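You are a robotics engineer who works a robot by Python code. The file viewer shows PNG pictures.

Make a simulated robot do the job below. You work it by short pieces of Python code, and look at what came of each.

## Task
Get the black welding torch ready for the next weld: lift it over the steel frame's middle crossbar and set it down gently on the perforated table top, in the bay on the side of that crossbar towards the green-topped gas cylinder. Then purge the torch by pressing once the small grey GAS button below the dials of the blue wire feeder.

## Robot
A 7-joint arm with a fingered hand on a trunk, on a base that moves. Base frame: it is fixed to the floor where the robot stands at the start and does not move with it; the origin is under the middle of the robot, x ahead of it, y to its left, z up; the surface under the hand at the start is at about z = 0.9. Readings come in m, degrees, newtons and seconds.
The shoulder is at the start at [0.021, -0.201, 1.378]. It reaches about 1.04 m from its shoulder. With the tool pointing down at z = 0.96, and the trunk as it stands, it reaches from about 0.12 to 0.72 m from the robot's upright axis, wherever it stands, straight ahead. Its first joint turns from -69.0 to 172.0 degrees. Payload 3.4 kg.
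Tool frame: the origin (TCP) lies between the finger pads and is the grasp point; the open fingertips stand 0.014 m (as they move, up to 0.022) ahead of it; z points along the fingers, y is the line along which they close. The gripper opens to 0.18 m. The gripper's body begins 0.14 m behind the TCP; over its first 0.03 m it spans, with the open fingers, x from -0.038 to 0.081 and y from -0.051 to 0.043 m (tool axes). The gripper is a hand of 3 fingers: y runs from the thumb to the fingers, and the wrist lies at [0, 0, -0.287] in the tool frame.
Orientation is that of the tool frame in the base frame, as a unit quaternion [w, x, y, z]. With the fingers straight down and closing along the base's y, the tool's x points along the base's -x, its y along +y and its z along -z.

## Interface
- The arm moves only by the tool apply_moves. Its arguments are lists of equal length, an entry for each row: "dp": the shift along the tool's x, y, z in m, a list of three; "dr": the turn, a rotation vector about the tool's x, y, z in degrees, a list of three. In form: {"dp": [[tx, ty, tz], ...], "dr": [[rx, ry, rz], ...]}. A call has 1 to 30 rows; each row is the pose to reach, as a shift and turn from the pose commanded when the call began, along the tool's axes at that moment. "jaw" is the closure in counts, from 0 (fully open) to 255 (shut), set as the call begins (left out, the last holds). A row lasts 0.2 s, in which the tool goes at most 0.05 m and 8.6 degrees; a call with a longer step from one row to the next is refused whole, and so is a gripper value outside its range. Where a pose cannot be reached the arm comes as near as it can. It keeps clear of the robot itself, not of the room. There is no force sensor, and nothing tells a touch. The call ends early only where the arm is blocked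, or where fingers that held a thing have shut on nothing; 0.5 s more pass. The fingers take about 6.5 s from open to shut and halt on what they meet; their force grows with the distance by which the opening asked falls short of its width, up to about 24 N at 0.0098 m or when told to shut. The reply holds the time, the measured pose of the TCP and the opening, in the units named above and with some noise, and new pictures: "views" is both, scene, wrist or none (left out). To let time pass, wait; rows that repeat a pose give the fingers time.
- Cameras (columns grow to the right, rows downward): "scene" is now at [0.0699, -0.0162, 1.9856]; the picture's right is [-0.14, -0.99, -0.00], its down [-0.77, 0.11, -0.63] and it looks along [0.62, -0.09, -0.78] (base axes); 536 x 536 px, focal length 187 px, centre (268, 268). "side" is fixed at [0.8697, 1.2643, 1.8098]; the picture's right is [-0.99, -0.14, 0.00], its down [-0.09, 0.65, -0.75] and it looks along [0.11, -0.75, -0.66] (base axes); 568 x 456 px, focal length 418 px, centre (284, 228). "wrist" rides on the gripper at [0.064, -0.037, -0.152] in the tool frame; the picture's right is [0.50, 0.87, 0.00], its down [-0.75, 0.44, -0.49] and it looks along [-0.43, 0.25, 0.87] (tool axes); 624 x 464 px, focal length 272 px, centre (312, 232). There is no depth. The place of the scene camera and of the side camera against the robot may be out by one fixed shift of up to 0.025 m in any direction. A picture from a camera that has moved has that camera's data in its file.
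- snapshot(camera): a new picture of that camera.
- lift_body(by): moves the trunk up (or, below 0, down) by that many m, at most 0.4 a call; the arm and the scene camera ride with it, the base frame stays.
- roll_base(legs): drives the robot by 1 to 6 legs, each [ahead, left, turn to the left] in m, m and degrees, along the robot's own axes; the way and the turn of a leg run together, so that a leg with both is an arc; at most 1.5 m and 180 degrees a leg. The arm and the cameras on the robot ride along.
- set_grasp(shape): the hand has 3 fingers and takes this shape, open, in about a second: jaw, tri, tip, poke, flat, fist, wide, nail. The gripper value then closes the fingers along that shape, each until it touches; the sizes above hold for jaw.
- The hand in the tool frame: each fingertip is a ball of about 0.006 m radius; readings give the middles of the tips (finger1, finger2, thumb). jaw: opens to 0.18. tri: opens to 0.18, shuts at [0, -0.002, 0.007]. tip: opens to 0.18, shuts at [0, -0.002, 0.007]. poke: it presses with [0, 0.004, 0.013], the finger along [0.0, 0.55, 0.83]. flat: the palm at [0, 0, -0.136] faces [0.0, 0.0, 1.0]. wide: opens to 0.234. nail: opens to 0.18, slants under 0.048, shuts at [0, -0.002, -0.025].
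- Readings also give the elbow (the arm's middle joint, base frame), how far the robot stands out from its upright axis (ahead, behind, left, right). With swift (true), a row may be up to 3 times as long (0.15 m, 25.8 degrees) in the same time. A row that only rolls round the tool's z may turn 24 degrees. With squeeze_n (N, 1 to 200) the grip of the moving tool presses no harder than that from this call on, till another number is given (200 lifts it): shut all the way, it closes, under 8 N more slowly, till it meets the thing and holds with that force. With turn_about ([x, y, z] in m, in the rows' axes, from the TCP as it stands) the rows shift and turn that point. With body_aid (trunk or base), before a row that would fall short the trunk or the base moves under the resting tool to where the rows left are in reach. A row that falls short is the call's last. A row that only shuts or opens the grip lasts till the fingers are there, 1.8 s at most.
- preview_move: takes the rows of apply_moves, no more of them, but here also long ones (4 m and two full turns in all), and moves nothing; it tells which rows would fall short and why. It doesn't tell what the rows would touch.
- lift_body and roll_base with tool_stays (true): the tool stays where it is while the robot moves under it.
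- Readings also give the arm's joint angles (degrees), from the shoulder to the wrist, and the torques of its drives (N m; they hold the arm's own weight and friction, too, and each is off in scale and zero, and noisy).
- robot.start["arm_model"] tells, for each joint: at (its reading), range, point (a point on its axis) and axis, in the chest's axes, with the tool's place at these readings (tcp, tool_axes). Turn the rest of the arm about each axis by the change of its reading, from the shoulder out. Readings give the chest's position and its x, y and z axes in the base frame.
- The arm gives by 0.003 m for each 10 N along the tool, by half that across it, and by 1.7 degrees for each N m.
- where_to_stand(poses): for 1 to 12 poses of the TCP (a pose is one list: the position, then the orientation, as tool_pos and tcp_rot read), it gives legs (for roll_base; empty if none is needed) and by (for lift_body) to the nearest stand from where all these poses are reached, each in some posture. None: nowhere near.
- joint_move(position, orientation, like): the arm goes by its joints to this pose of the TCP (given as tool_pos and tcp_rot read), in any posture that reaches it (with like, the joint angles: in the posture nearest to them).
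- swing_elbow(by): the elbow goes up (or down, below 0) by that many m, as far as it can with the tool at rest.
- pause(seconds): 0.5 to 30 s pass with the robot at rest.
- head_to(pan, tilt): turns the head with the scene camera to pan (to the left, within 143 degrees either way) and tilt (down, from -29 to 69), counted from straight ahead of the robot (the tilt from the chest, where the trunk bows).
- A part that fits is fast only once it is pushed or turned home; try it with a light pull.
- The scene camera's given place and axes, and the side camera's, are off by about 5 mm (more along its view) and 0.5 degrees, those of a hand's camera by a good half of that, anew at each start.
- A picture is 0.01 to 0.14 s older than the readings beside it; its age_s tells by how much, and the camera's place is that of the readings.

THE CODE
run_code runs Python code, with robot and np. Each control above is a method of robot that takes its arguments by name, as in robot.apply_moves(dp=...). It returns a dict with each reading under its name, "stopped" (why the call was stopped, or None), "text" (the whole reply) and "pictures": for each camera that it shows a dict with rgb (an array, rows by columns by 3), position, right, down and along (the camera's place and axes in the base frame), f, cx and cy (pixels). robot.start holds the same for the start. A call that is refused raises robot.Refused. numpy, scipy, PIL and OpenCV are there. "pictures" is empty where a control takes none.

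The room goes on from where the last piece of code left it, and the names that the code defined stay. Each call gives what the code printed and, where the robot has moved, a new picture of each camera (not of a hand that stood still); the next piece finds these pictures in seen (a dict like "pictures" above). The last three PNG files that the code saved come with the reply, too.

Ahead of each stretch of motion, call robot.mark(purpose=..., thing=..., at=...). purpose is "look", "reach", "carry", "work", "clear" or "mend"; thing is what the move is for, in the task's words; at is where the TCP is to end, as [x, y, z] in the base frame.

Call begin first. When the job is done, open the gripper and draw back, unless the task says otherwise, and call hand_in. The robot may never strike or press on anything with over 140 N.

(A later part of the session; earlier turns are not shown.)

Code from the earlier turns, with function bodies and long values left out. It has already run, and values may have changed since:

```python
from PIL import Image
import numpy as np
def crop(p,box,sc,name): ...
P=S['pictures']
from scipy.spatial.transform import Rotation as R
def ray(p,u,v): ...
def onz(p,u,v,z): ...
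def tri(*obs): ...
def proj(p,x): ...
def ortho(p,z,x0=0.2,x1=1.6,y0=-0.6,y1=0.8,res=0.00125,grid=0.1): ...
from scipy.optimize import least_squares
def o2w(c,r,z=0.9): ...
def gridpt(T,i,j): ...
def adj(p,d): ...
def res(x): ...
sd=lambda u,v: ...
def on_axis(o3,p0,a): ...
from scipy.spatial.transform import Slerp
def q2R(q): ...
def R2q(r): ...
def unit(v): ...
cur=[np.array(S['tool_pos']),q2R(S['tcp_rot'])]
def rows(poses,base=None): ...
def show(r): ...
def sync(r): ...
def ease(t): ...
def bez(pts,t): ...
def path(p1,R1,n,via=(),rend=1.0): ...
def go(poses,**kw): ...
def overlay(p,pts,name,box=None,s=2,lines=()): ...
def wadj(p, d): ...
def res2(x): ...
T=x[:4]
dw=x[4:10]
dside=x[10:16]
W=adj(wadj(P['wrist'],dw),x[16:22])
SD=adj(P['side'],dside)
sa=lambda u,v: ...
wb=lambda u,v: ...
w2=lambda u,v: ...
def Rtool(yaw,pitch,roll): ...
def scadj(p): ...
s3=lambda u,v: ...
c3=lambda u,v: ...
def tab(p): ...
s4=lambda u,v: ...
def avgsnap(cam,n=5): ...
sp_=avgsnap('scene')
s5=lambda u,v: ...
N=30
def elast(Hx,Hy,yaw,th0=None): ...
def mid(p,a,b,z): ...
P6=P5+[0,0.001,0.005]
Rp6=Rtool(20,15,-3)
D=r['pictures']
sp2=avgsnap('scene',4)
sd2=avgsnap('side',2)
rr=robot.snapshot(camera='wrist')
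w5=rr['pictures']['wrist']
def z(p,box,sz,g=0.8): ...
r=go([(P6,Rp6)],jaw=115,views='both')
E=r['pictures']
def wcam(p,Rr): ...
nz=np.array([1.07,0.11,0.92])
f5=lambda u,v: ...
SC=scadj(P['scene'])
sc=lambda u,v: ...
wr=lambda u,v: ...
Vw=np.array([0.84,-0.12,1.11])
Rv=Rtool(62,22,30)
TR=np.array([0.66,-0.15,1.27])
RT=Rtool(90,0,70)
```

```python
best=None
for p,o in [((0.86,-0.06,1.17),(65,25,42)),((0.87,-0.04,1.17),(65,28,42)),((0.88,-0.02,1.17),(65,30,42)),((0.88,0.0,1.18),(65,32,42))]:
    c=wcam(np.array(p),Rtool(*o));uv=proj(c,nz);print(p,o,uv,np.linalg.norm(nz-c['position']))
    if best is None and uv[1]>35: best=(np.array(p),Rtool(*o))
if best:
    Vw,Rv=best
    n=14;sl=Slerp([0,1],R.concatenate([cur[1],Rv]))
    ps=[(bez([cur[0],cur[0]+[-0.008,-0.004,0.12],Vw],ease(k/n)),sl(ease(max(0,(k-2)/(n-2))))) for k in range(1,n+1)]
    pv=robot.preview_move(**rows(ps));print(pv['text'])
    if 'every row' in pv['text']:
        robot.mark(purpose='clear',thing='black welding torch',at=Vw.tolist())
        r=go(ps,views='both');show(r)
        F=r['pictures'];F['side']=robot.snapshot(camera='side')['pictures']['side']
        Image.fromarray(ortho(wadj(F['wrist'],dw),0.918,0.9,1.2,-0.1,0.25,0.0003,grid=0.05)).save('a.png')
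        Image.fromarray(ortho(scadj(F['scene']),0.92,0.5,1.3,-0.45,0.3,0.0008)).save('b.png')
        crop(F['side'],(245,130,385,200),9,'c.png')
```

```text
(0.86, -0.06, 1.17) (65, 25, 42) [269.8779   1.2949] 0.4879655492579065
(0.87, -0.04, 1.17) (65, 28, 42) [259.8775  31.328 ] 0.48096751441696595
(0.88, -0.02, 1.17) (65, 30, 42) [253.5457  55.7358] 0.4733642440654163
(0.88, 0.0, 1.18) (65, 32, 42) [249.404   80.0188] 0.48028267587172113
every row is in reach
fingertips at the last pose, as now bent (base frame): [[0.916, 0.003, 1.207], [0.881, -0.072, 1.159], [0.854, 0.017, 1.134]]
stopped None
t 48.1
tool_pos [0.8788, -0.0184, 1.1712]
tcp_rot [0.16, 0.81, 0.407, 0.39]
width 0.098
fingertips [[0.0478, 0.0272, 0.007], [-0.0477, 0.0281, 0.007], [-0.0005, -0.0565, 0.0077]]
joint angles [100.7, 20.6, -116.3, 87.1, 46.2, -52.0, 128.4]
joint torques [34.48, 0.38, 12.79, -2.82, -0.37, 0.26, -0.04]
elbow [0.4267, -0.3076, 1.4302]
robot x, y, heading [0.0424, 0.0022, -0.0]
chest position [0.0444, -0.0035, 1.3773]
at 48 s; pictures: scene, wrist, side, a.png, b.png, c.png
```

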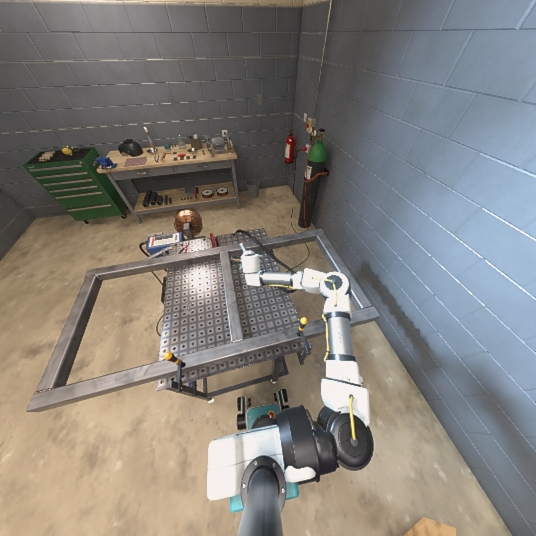

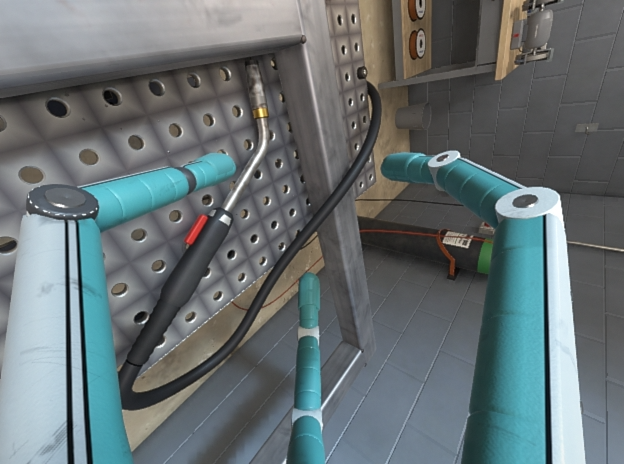

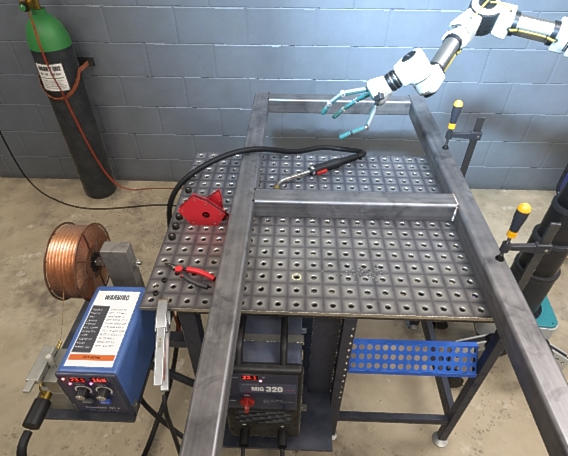

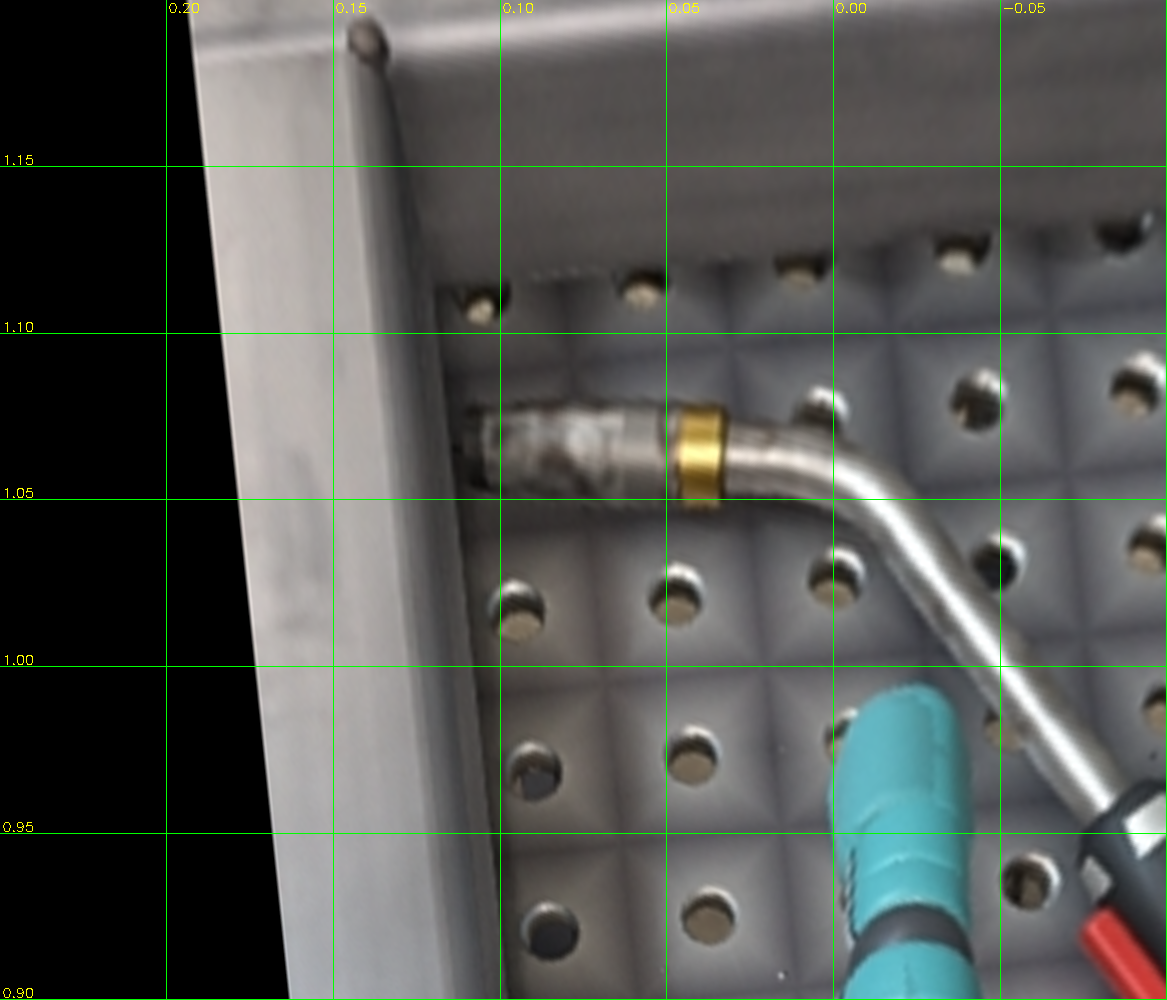

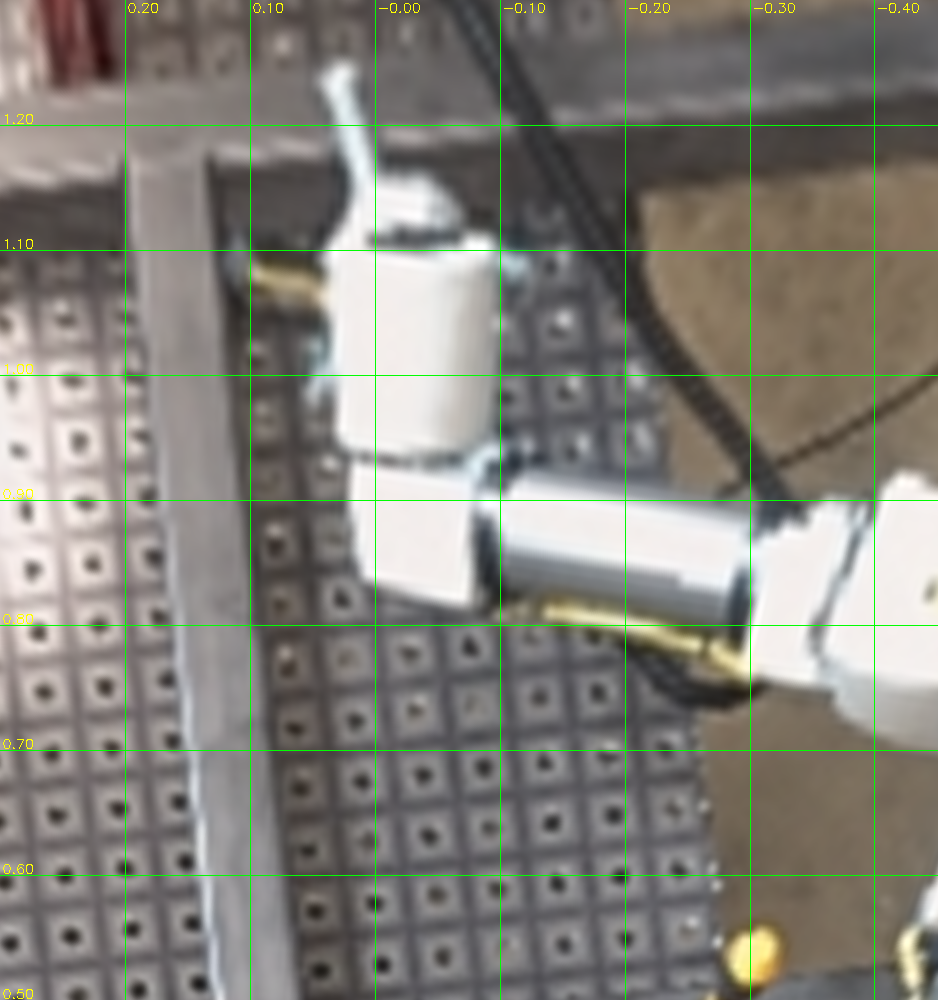

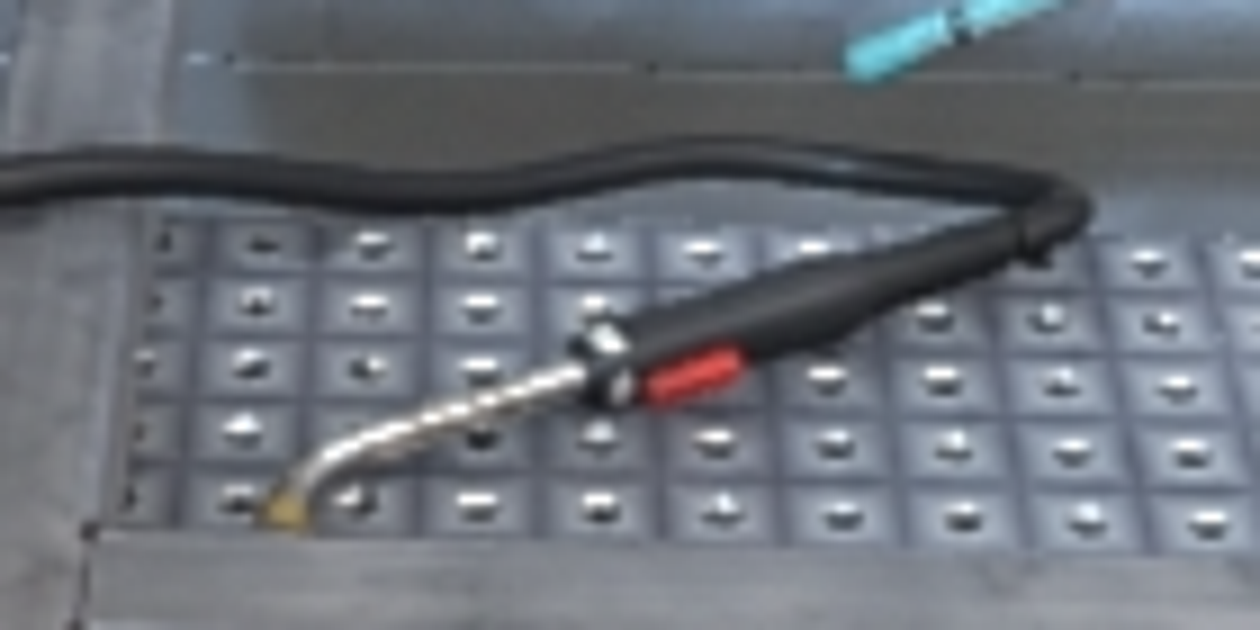

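```python
wv=avgsnap('wrist',4)
Image.fromarray(z(wv,(225,40,285,90),(1080,900),0.55)).save('a.png')
anc=np.array([1.17,-0.085]);h0=np.radians(210)
out=[]
for yaw in range(-30,60,10):
    y=np.radians(yaw);a=np.array([np.cos(y),np.sin(y),0]);l_=np.array([-a[1],a[0],0])
    for ty in(0.09,0.05,0.0):
        Hh=np.array([1.10,ty,0.92])-0.302*a-0.085*l_
        pts,tq,F_,k=elast(Hh[0],Hh[1],yaw-360)
        c=np.linalg.lstsq(np.c_[pts,np.ones(N+1)],k,rcond=None)[0];tq2=c@np.r_[(Hh+0.02*a)[:2],1]
        print(yaw,ty,Hh[:2].round(3),'tq %.1f F %.0f demand %.0f'%(tq2,F_,np.hypot(tq2/0.06,F_)),'tail in %.3f'%(tab(Hh-0.136*a)[1]+0.775),'ymin %.2f'%pts[:,1].min())
for q in[(0.878,-0.147,35),(0.82,-0.10,27)]:
    pts,tq,F_,k=elast(q[0],q[1],q[2]-360);y=np.radians(q[2]);c=np.linalg.lstsq(np.c_[pts,np.ones(N+1)],k,rcond=None)[0];tq2=c@np.r_[q[0]+0.02*np.cos(y),q[1]+0.02*np.sin(y),1];print(q,tq2,F_,np.hypot(tq2/0.06,F_))
```

```text
-30 0.09 [0.796 0.167] tq -37.0 F 381 demand 725 tail in 0.499 ymin -0.09
-30 0.05 [0.796 0.127] tq -28.2 F 281 demand 548 tail in 0.459 ymin -0.10
-30 0.0 [0.796 0.077] tq -21.2 F 213 demand 413 tail in 0.410 ymin -0.10
-20 0.09 [0.787 0.113] tq -30.3 F 249 demand 562 tail in 0.426 ymin -0.10
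-20 0.05 [0.787 0.073] tq -24.5 F 206 demand 458 tail in 0.386 ymin -0.10
-20 0.0 [0.787 0.023] tq -19.5 F 175 demand 369 tail in 0.336 ymin -0.11
-10 0.09 [0.788 0.059] tq -24.0 F 163 demand 432 tail in 0.349 ymin -0.11
-10 0.05 [0.788 0.019] tq -20.6 F 149 demand 375 tail in 0.310 ymin -0.12
-10 0.0 [ 0.788 -0.031] tq -17.4 F 141 demand 323 tail in 0.260 ymin -0.15
0 0.09 [0.798 0.005] tq -18.6 F 108 demand 328 tail in 0.272 ymin -0.16
0 0.05 [ 0.798 -0.035] tq -16.8 F 107 demand 300 tail in 0.232 ymin -0.18
0 0.0 [ 0.798 -0.085] tq -15.1 F 112 demand 276 tail in 0.182 ymin -0.22
10 0.09 [ 0.817 -0.046] tq -13.9 F 72 demand 242 tail in 0.195 ymin -0.23
10 0.05 [ 0.817 -0.086] tq -13.2 F 78 demand 234 tail in 0.155 ymin -0.26
10 0.0 [ 0.817 -0.136] tq -12.7 F 89 demand 230 tail in 0.105 ymin -0.29
20 0.09 [ 0.845 -0.093] tq -9.7 F 50 demand 170 tail in 0.122 ymin -0.30
20 0.05 [ 0.845 -0.133] tq -9.9 F 58 demand 175 tail in 0.082 ymin -0.33
20 0.0 [ 0.845 -0.183] tq -10.4 F 72 demand 187 tail in 0.032 ymin -0.36
30 0.09 [ 0.881 -0.135] tq -6.1 F 40 demand 109 tail in 0.055 ymin -0.37
30 0.05 [ 0.881 -0.175] tq -6.9 F 47 demand 124 tail in 0.015 ymin -0.39
30 0.0 [ 0.881 -0.225] tq -8.1 F 60 demand 147 tail in -0.035 ymin -0.42
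40 0.09 [ 0.923 -0.169] tq -2.8 F 39 demand 60 tail in -0.005 ymin -0.42
40 0.05 [ 0.923 -0.209] tq -4.1 F 43 demand 80 tail in -0.045 ymin -0.45
40 0.0 [ 0.923 -0.259] tq -5.9 F 54 demand 112 tail in -0.094 ymin -0.48
50 0.09 [ 0.971 -0.196] tq 0.2 F 44 demand 44 tail in -0.055 ymin -0.47
50 0.05 [ 0.971 -0.236] tq -1.5 F 45 demand 52 tail in -0.094 ymin -0.49
50 0.0 [ 0.971 -0.286] tq -3.9 F 51 demand 82 tail in -0.144 ymin -0.52
(0.878, -0.147, 35) -5.884429541278479 39.32853289734539 105.6655515526835
(0.82, -0.1, 27) -11.334742652956649 54.24572662283816 196.54639464554026
at 48 s; pictures: a.png
```

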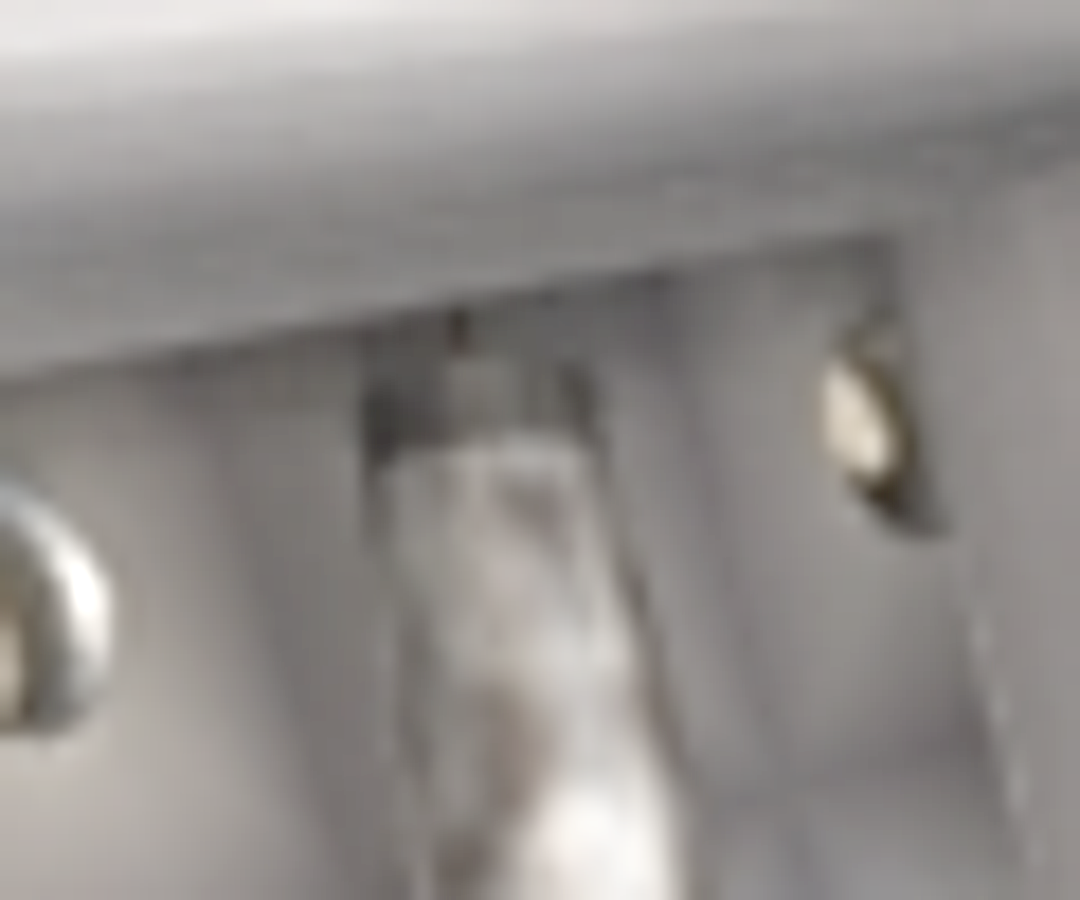

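```python
import time
n3=20;d3=0.70/n3
ex_=np.array([np.cos(T[3]),np.sin(T[3]),0]);ey_=np.array([-np.sin(T[3]),np.cos(T[3]),0])
def pen(p,rad):
    d=p-T[:3];yy=-0.775-d@ey_;zz=d[...,2]
    sdf=np.where((yy>0)&(zz>0),np.hypot(yy,zz),np.maximum(yy,zz))
    return np.maximum(0,rad-sdf)
def solve3(Hx,Hy,yaw,EI=0.035,wgt=5.0,Wt=6.0,x0=None,A0=(1.18,-0.085,0.988),hd=210):
    R0=R.from_euler('ZY',[hd,6],degrees=True).as_matrix()
    def model(X,pose):
        Bn=X.shape[0];om=X[:,:3*n3].reshape(Bn,n3,3);zc,pt,rl=X[:,-3],X[:,-2],X[:,-1]
        Ms=R.from_rotvec(om.reshape(-1,3)).as_matrix().reshape(Bn,n3,3,3)
        M=np.tile(R0,(Bn,1,1));p=np.tile(np.array(A0),(Bn,1));pts=[p]
        for i in range(n3):
            M=M@Ms[:,i];p=p+d3*M[:,:,0];pts.append(p)
        pts=np.stack(pts,1)
        Mt=R.from_euler('ZYX',np.c_[np.full(Bn,pose[2]),-pt,rl]).as_matrix();Hh=np.c_[np.full(Bn,pose[0]),np.full(Bn,pose[1]),zc]
        tpnt=lambda v:Hh+Mt@np.array(v)
        oe=R.from_matrix(np.transpose(M,(0,2,1))@Mt@np.diag([-1,-1,1.])).as_rotvec()
        fine=np.concatenate([pts[:,4:-1]*(1-t)+pts[:,5:]*t for t in(0.25,0.5,0.75,1)],1)
        cont=np.c_[pen(fine,0.011),np.stack([pen(tpnt(v),rd) for v,rd in[((0.068,0,0),0.019),((-0.03,0,0),0.019),((-0.08,0,0),0.014),((-0.11,0,0),0.0125),((0.295,0.08,0),0.011)]],1)]
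        wv_=np.r_[np.sqrt(2),np.ones(n3-1)][None,:,None]
        rs=np.c_[(np.sqrt(EI/d3)*om*wv_).reshape(Bn,-1),np.sqrt(2*EI/d3)*oe,150*(pts[:,-1]-tpnt((-0.136,0,0))),70*cont,
                 np.sqrt(2*(wgt*d3*(pts[:,1:,2]+pts[:,:-1,2]).sum(1)/2+Wt*tpnt((0.04,0.007,0))[:,2]+200))]
        return rs,pts,cont
    pose=np.array([Hx,Hy,np.radians(yaw)])
    if x0 is None:
        _,_,_,k=elast(Hx,Hy,yaw-360);kk=np.interp(np.linspace(0,1,n3+1),np.linspace(0,1,N+1),k)[:-1]*d3;kk[0]/=2
        x0=np.r_[np.c_[np.zeros(n3),np.zeros(n3),kk].ravel(),0.9215,0,0]
    fun=lambda x:model(x[None],pose)[0][0]
    def jac(x):
        I=np.eye(len(x))*1e-6;return ((model(x+I,pose)[0]-model(x-I,pose)[0])/2e-6).T
    o=least_squares(fun,x0,jac=jac,ftol=1e-14,xtol=1e-10,gtol=1e-8,max_nfev=150);x=o.x
    En=lambda ps:0.5*np.sum(model(x[None],ps)[0]**2)
    g=np.array([-(En(pose+e)-En(pose-e))/2e-6 for e in np.eye(3)*1e-6])
    _,pts,cont=model(x[None],pose)
    return x,g,pts[0],cont[0,-5:]*4900
t0=time.time()
for q in[(0.82,-0.10,27),(0.878,-0.147,35),(0.88,-0.15,31),(0.90,-0.16,35),(0.915,-0.17,39),(0.93,-0.18,42)]:
    x,g,pts,cn=solve3(*q);print(q,'F,tq',g.round(2),'pitch/roll',np.degrees(x[-2:]).round(1),'low',pts[np.argmin(pts[:,2])].round(3),'ymin %.3f'%pts[:,1].min(),'N',cn.round(1),round(time.time()-t0))
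    if q[0]==0.878: keep=pts
overlay(wadj(wv,dw),keep,'a.png',s=2)
overlay(adj(F['side'],dside),keep,'b.png',box=(220,120,400,210),s=7)
```

```text
(0.82, -0.1, 27) F,tq [-2.92 -1.09 -0.44] pitch/roll [ 0.1 -5.7] low [ 1.016 -0.312  0.875] ymin -0.316 N [2.3 3.  0.  0.  0.6] 0
(0.878, -0.147, 35) F,tq [-2.99 -2.2  -0.46] pitch/roll [-0.4 -4.2] low [ 1.053 -0.341  0.837] ymin -0.343 N [3.7 0.5 0.  0.  0.5] 0
(0.88, -0.15, 31) F,tq [-2.8  -2.71 -0.4 ] pitch/roll [-0.4 -4.2] low [ 1.049 -0.343  0.838] ymin -0.346 N [3.7 0.5 0.  0.  0.5] 1
(0.9, -0.16, 35) F,tq [-2.35 -4.73 -0.23] pitch/roll [-10.1  24.7] low [ 1.026 -0.336  0.807] ymin -0.336 N [5.1 0.  0.  0.  0.4] 1
(0.915, -0.17, 39) F,tq [-2.3  -4.95 -0.17] pitch/roll [-12.4  32.4] low [ 1.037 -0.324  0.788] ymin -0.324 N [6.1 0.  0.  0.  0.2] 1
(0.93, -0.18, 42) F,tq [-1.93 -8.89  0.15] pitch/roll [-1.3 37.4] low [ 1.034 -0.306  0.761] ymin -0.309 N [7.4 0.  0.  0.  0. ] 2
at 48 s; pictures: a.png, b.png
```

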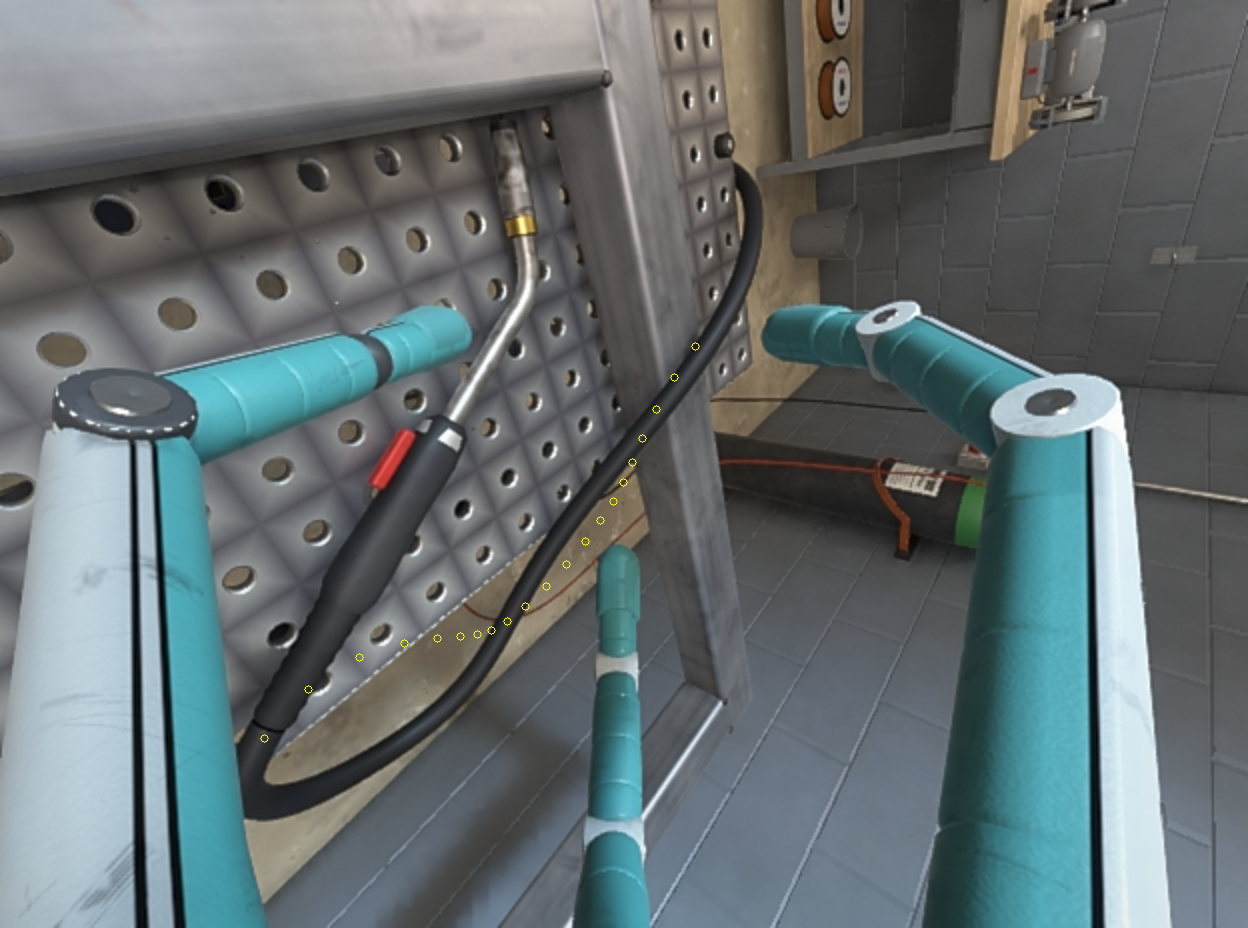

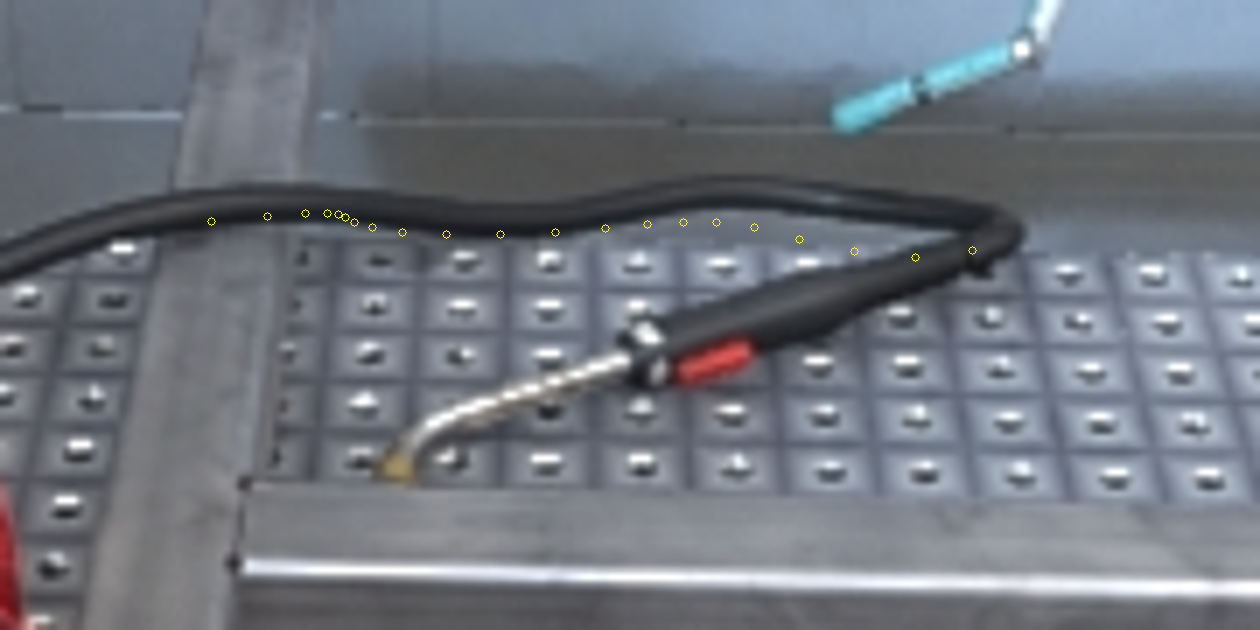

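```python
def solve3(Hx,Hy,yaw,EI=0.035,wgt=5.0,Wt=6.0,x0=None,A0=(1.18,-0.095,0.988),hd=208):
    R0=R.from_euler('ZY',[hd,6],degrees=True).as_matrix()
    def model(X,pose):
        Bn=X.shape[0];om=X[:,:3*n3].reshape(Bn,n3,3);zc,pt,rl=X[:,-3],X[:,-2],X[:,-1]
        Ms=R.from_rotvec(om.reshape(-1,3)).as_matrix().reshape(Bn,n3,3,3)
        M=np.tile(R0,(Bn,1,1));p=np.tile(np.array(A0),(Bn,1));pts=[p]
        for i in range(n3):
            M=M@Ms[:,i];p=p+d3*M[:,:,0];pts.append(p)
        pts=np.stack(pts,1)
        Mt=R.from_euler('ZYX',np.c_[np.full(Bn,pose[2]),-pt,rl]).as_matrix();Hh=np.c_[np.full(Bn,pose[0]),np.full(Bn,pose[1]),zc]
        tpnt=lambda v:Hh+Mt@np.array(v)
        oe=R.from_matrix(np.transpose(M,(0,2,1))@Mt).as_rotvec()
        fine=np.concatenate([pts[:,4:-1]*(1-t)+pts[:,5:]*t for t in(0.25,0.5,0.75,1)],1)
        cont=np.c_[pen(fine,0.011),np.stack([pen(tpnt(v),rd) for v,rd in[((0.068,0,0),0.019),((-0.03,0,0),0.019),((-0.08,0,0),0.014),((-0.11,0,0),0.0125),((0.295,0.08,0),0.011)]],1)]
        wv_=np.r_[np.sqrt(2),np.ones(n3-1)][None,:,None]
        rs=np.c_[(np.sqrt(EI/d3)*om*wv_).reshape(Bn,-1),np.sqrt(2*EI/d3)*oe,150*(pts[:,-1]-tpnt((-0.136,0,0))),70*cont,
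                 np.sqrt(2*(wgt*d3*(pts[:,1:,2]+pts[:,:-1,2]).sum(1)/2+Wt*tpnt((0.04,0.007,0))[:,2]+200))]
        return rs,pts,cont
    pose=np.array([Hx,Hy,np.radians(yaw)])
    if x0 is None:
        _,_,_,k=elast(Hx,Hy,yaw-360);kk=np.interp(np.linspace(0,1,n3+1),np.linspace(0,1,N+1),k)[:-1]*d3;kk[0]/=2
        x0=np.r_[np.c_[np.zeros(n3),np.zeros(n3),kk].ravel(),0.9215,0,0]
    fun=lambda x:model(x[None],pose)[0][0]
    def jac(x):
        I=np.eye(len(x))*1e-6;return ((model(x+I,pose)[0]-model(x-I,pose)[0])/2e-6).T
    o=least_squares(fun,x0,jac=jac,ftol=1e-15,xtol=1e-11,gtol=1e-8,max_nfev=1500);x=o.x
    En=lambda ps:0.5*np.sum(model(x[None],ps)[0]**2)
    g=np.array([-(En(pose+e)-En(pose-e))/2e-6 for e in np.eye(3)*1e-6])
    _,pts,cont=model(x[None],pose)
    return x,g,pts[0],cont[0,-5:]*4900
keeps=[]
for wg in(3,6):
  for q in[(0.80,-0.115,21),(0.82,-0.10,27),(0.878,-0.147,35),(0.88,-0.15,31),(0.875,-0.125,28),(0.90,-0.16,35),(0.915,-0.17,39),(0.93,-0.18,42)]:
    x,g,pts,cn=solve3(*q,wgt=wg);print(wg,q,'F,tq',g.round(2),'pitch/roll',np.degrees(x[-2:]).round(1),'low',pts[np.argmin(pts[:,2])].round(3),'ymin %.3f'%pts[:,1].min(),'N',cn.round(1))
    if q[0]==0.878: keeps+=list(pts)
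overlay(wadj(wv,dw),keeps,'a.png',s=2)
overlay(adj(F['side'],dside),keeps,'b.png',box=(220,120,400,210),s=7)
```

```text
3 (0.8, -0.115, 21) F,tq [2.73 1.74 0.58] pitch/roll [ 0.2 -6.2] low [ 0.71  -0.29   0.912] ymin -0.294 N [2.  4.  0.  0.  0.4]
3 (0.82, -0.1, 27) F,tq [1.58 1.44 0.47] pitch/roll [ 0.2 -6. ] low [ 0.756 -0.307  0.909] ymin -0.308 N [2.2 3.7 0.  0.  0.4]
3 (0.878, -0.147, 35) F,tq [0.33 1.46 0.26] pitch/roll [ 0.4 -6.7] low [ 0.85  -0.373  0.876] ymin -0.373 N [1.5 5.  0.  0.  0.2]
3 (0.88, -0.15, 31) F,tq [0.5  1.53 0.28] pitch/roll [ 0.4 -6.6] low [ 0.844 -0.366  0.878] ymin -0.367 N [1.6 4.8 0.  0.  0.2]
3 (0.875, -0.125, 28) F,tq [0.6  1.43 0.29] pitch/roll [ 0.1 -5.6] low [ 0.824 -0.346  0.894] ymin -0.346 N [2.6 3.1 0.  0.  0.3]
3 (0.9, -0.16, 35) F,tq [0.09 1.45 0.22] pitch/roll [ 0.4 -6.7] low [ 0.867 -0.386  0.871] ymin -0.387 N [1.6 5.  0.  0.  0.1]
3 (0.915, -0.17, 39) F,tq [-0.22  1.39  0.17] pitch/roll [ 0.4 -6.6] low [ 0.889 -0.404  0.867] ymin -0.405 N [1.6 5.  0.  0.  0.1]
3 (0.93, -0.18, 42) F,tq [-0.45  1.33  0.14] pitch/roll [ 0.4 -6.6] low [ 0.91  -0.418  0.863] ymin -0.420 N [1.7 4.9 0.  0.  0. ]
6 (0.8, -0.115, 21) F,tq [2.95 1.42 0.66] pitch/roll [ 0.2 -5.9] low [ 0.816 -0.282  0.905] ymin -0.292 N [2.3 3.6 0.  0.  0.4]
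6 (0.82, -0.1, 27) F,tq [1.76 1.35 0.51] pitch/roll [ 0.  -5.4] low [ 0.829 -0.299  0.897] ymin -0.305 N [2.8 2.9 0.  0.  0.3]
6 (0.878, -0.147, 35) F,tq [0.73 0.47 0.45] pitch/roll [ 0.3 -3.4] low [ 0.854 -0.36   0.848] ymin -0.362 N [2.  4.1 0.  0.  0. ]
6 (0.88, -0.15, 31) F,tq [0.8  0.99 0.39] pitch/roll [-0.1 -5.1] low [ 0.846 -0.356  0.854] ymin -0.357 N [3.  2.6 0.  0.  0. ]
6 (0.875, -0.125, 28) F,tq [0.83 1.31 0.34] pitch/roll [-0.3 -4.2] low [ 0.862 -0.334  0.873] ymin -0.339 N [4.  1.1 0.  0.  0.2]
6 (0.9, -0.16, 35) F,tq [0.49 1.32 0.27] pitch/roll [1.  6.7] low [ 0.869 -0.366  0.831] ymin -0.368 N [0.  7.1 0.  0.  0. ]
6 (0.915, -0.17, 39) F,tq [0.18 1.29 0.21] pitch/roll [ 3.7 12.9] low [ 0.892 -0.379  0.816] ymin -0.382 N [0.  6.9 0.  0.2 0. ]
6 (0.93, -0.18, 42) F,tq [-0.18  1.22  0.15] pitch/roll [ 4.2 20.7] low [ 0.909 -0.39   0.808] ymin -0.394 N [0.  6.9 0.2 0.  0. ]
at 48 s; pictures: a.png, b.png
```

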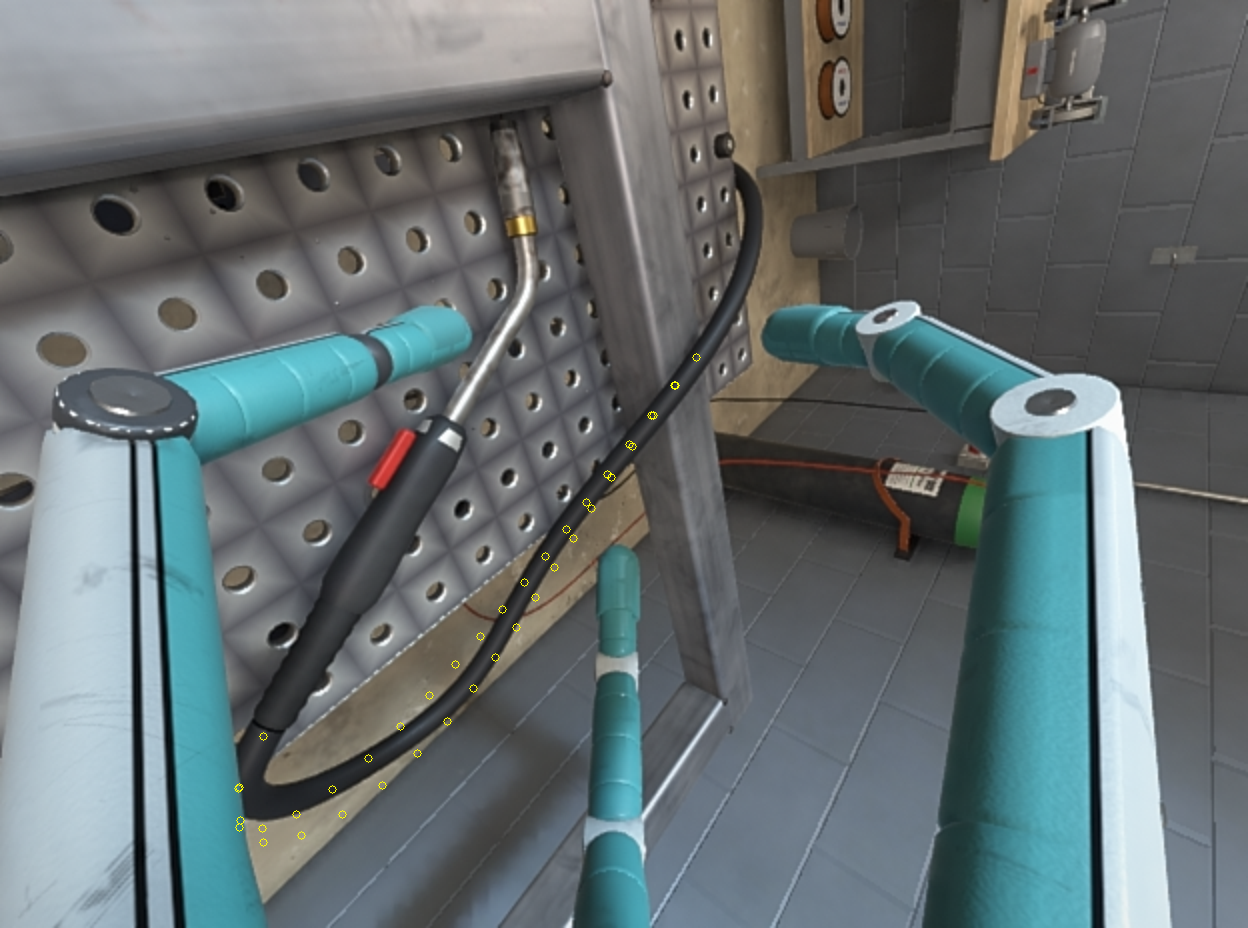

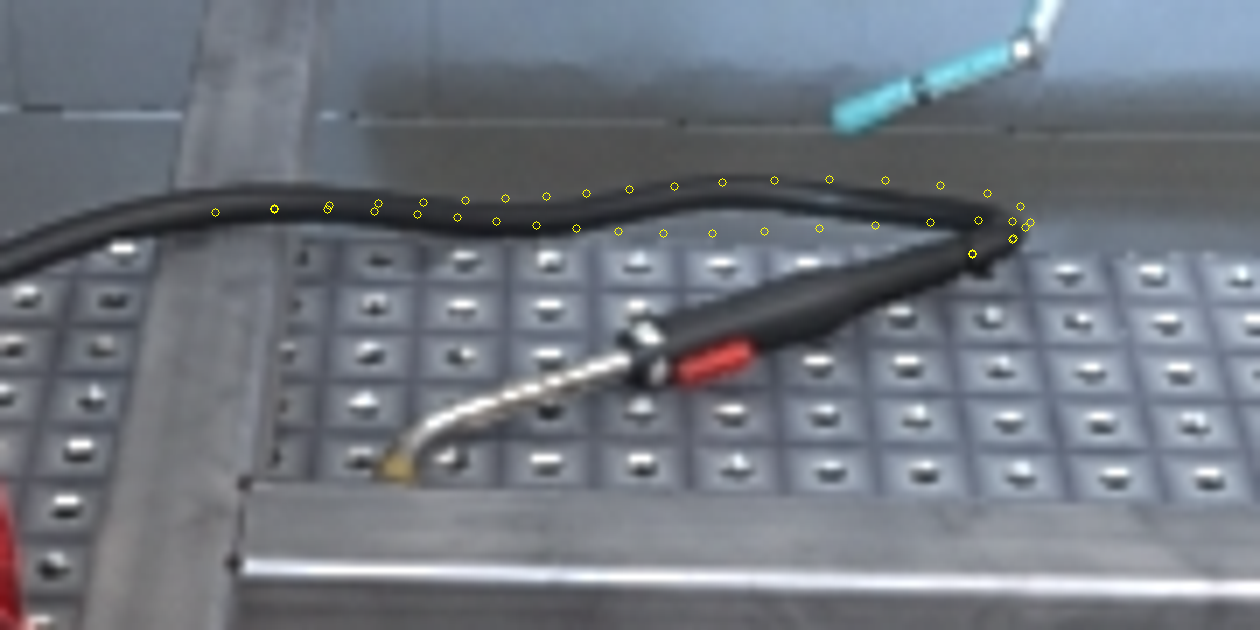

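```python
W3=wadj(E['wrist'],dw)
pa=mid(W3,(303,12),(369,25),0.9215);pb=mid(W3,(268,190),(326,203),0.9215);pc=mid(W3,(251,345),(279,350),0.918)
a5=unit((pa[0]-pc[0])*[1,1,0]);l5=np.array([-a5[1],a5[0],0]);print(pa,pb,pc,np.degrees(np.arctan2(a5[1],a5[0])))
G3=pb[0]+((pc[0]-pb[0])@a5+0.124)*a5-0.007*l5;G3[2]=0.929
Rg3=Rtool(22,21,6)
P7=G3+[0.036,-0.021,-0.004];Rp7=Rtool(23,23,6)
print(G3,P7)
ps=path(G3+[0,0,0.004],Rg3,17,via=[G3+[-0.015,0.0,0.15],G3+[-0.008,0,0.06]],rend=0.75)
pv=robot.preview_move(**rows(ps+[(P7,Rp7)]));print(pv['text'])
if 'every row' in pv['text']:
    robot.mark(purpose='mend',thing='black welding torch',at=G3.tolist())
    r=go(ps,jaw=138,views='both');show(r)
    crop(r['pictures']['wrist'],(160,0,460,420),3,'a.png')
    crop(robot.snapshot(camera='side')['pictures']['side'],(245,130,385,200),9,'b.png')
```

```text
(array([ 0.9418, -0.0967,  0.9215]), np.float64(0.018391100665594663)) (array([ 0.8611, -0.1563,  0.9215]), np.float64(0.018744986350061638)) (array([ 0.7681, -0.2259,  0.918 ]), np.float64(0.010605502233098727)) 36.61737624083537
[ 0.8716 -0.1572  0.929 ] [ 0.9076 -0.1782  0.925 ]
every row is in reach
fingertips at the last pose, as now bent (base frame): [[0.96, -0.184, 0.941], [0.878, -0.219, 0.903], [0.889, -0.123, 0.914]]
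stopped None
t 52.0
tool_pos [0.8703, -0.1545, 0.9328]
tcp_rot [0.015, 0.966, 0.178, 0.188]
width 0.0823
fingertips [[0.0408, 0.0237, 0.0074], [-0.0403, 0.0238, 0.0064], [0.0001, -0.0472, 0.0076]]
joint angles [82.8, 17.1, -110.2, 54.0, 82.9, -49.7, 113.5]
joint torques [36.38, -0.08, 9.56, -1.56, -0.25, 0.31, -0.04]
elbow [0.4325, -0.2856, 1.3196]
robot x, y, heading [0.0425, 0.0022, -0.0]
chest position [0.0456, -0.0046, 1.3758]
at 52 s; pictures: scene, wrist, side, a.png, b.png
```

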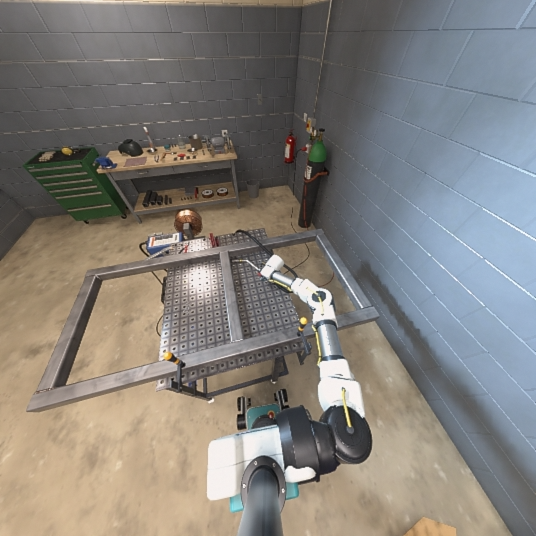

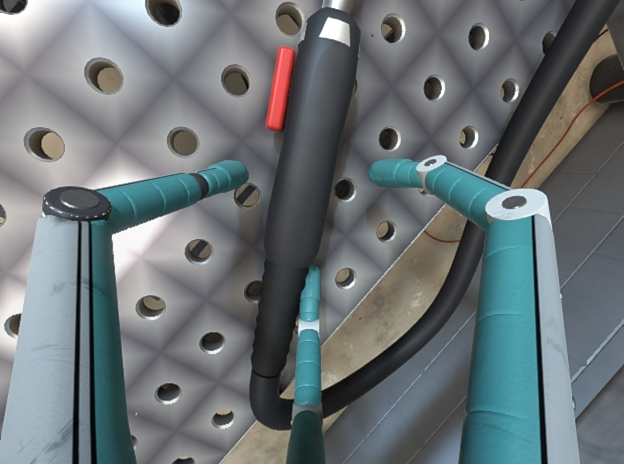

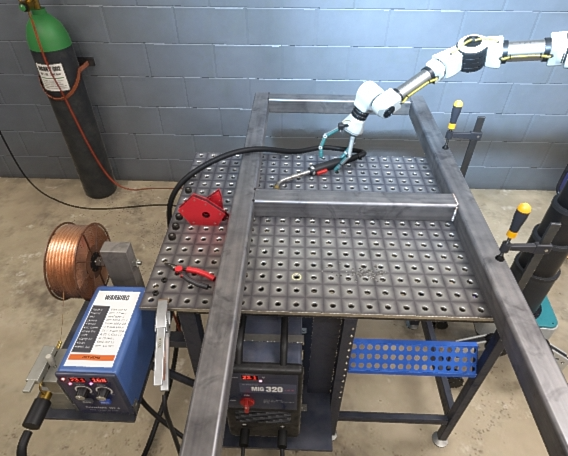

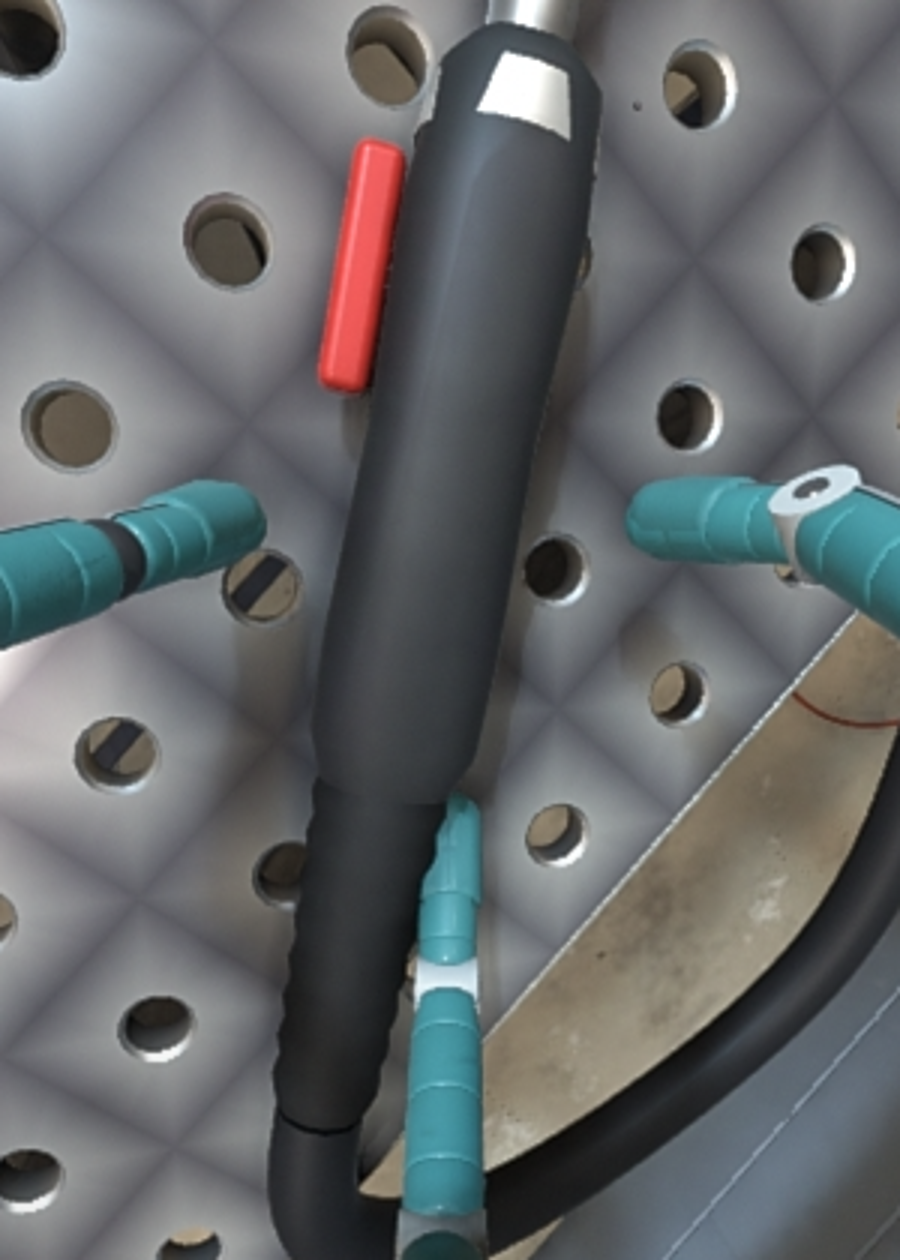

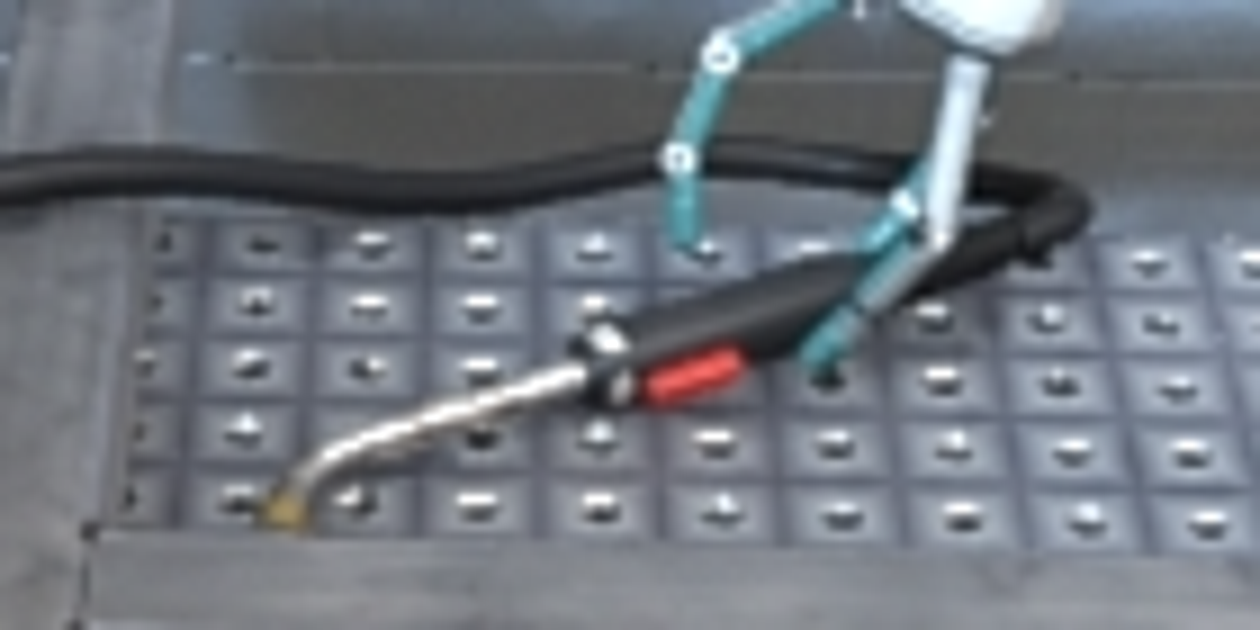

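```python
robot.mark(purpose='mend',thing='black welding torch',at=P7.tolist())
r=go(path(G3,Rg3,3),jaw=255);show(r)
def look(r):
    X=r['pictures'];X['side']=robot.snapshot(camera='side')['pictures']['side']
    Image.fromarray(ortho(scadj(X['scene']),0.92,0.5,1.3,-0.45,0.3,0.0008)).save('a.png')
    crop(X['side'],(245,130,385,200),9,'b.png');return X
if not r['stopped'] and r['width']>0.03:
    U=G3+[0.030,-0.023,0.008]
    r=go(path(U,Rtool(20,23,4),9,via=[G3+[0.003,-0.008,0.012]]),views='both');show(r);C=look(r)
```

```text
stopped None
t 53.2
tool_pos [0.8707, -0.1552, 0.9296]
tcp_rot [0.015, 0.966, 0.178, 0.188]
width 0.056
fingertips [[0.0284, 0.0168, 0.0067], [-0.0364, 0.0227, 0.0068], [-0.0001, -0.0308, 0.0068]]
joint angles [82.4, 16.9, -110.2, 53.6, 82.8, -49.5, 113.4]
joint torques [37.72, 0.18, 9.89, -1.25, -0.2, 0.44, -0.04]
elbow [0.432, -0.2859, 1.3143]
robot x, y, heading [0.0424, 0.0022, -0.0]
chest position [0.0456, -0.0048, 1.3758]
stopped None
t 55.7
tool_pos [0.9019, -0.176, 0.9389]
tcp_rot [-0.003, 0.966, 0.164, 0.201]
width 0.0471
fingertips [[0.0056, 0.0051, 0.0054], [-0.0319, 0.0203, 0.0065], [-0.0006, -0.0344, 0.0079]]
joint angles [80.1, 12.7, -104.6, 38.3, 89.0, -49.5, 100.6]
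joint torques [37.13, 2.12, 6.36, -3.98, -0.87, 0.4, 0.13]
elbow [0.435, -0.2554, 1.3049]
robot x, y, heading [0.0424, 0.0022, -0.0]
chest position [0.0438, -0.0031, 1.3765]
at 56 s; pictures: scene, wrist, side, a.png, b.png
```

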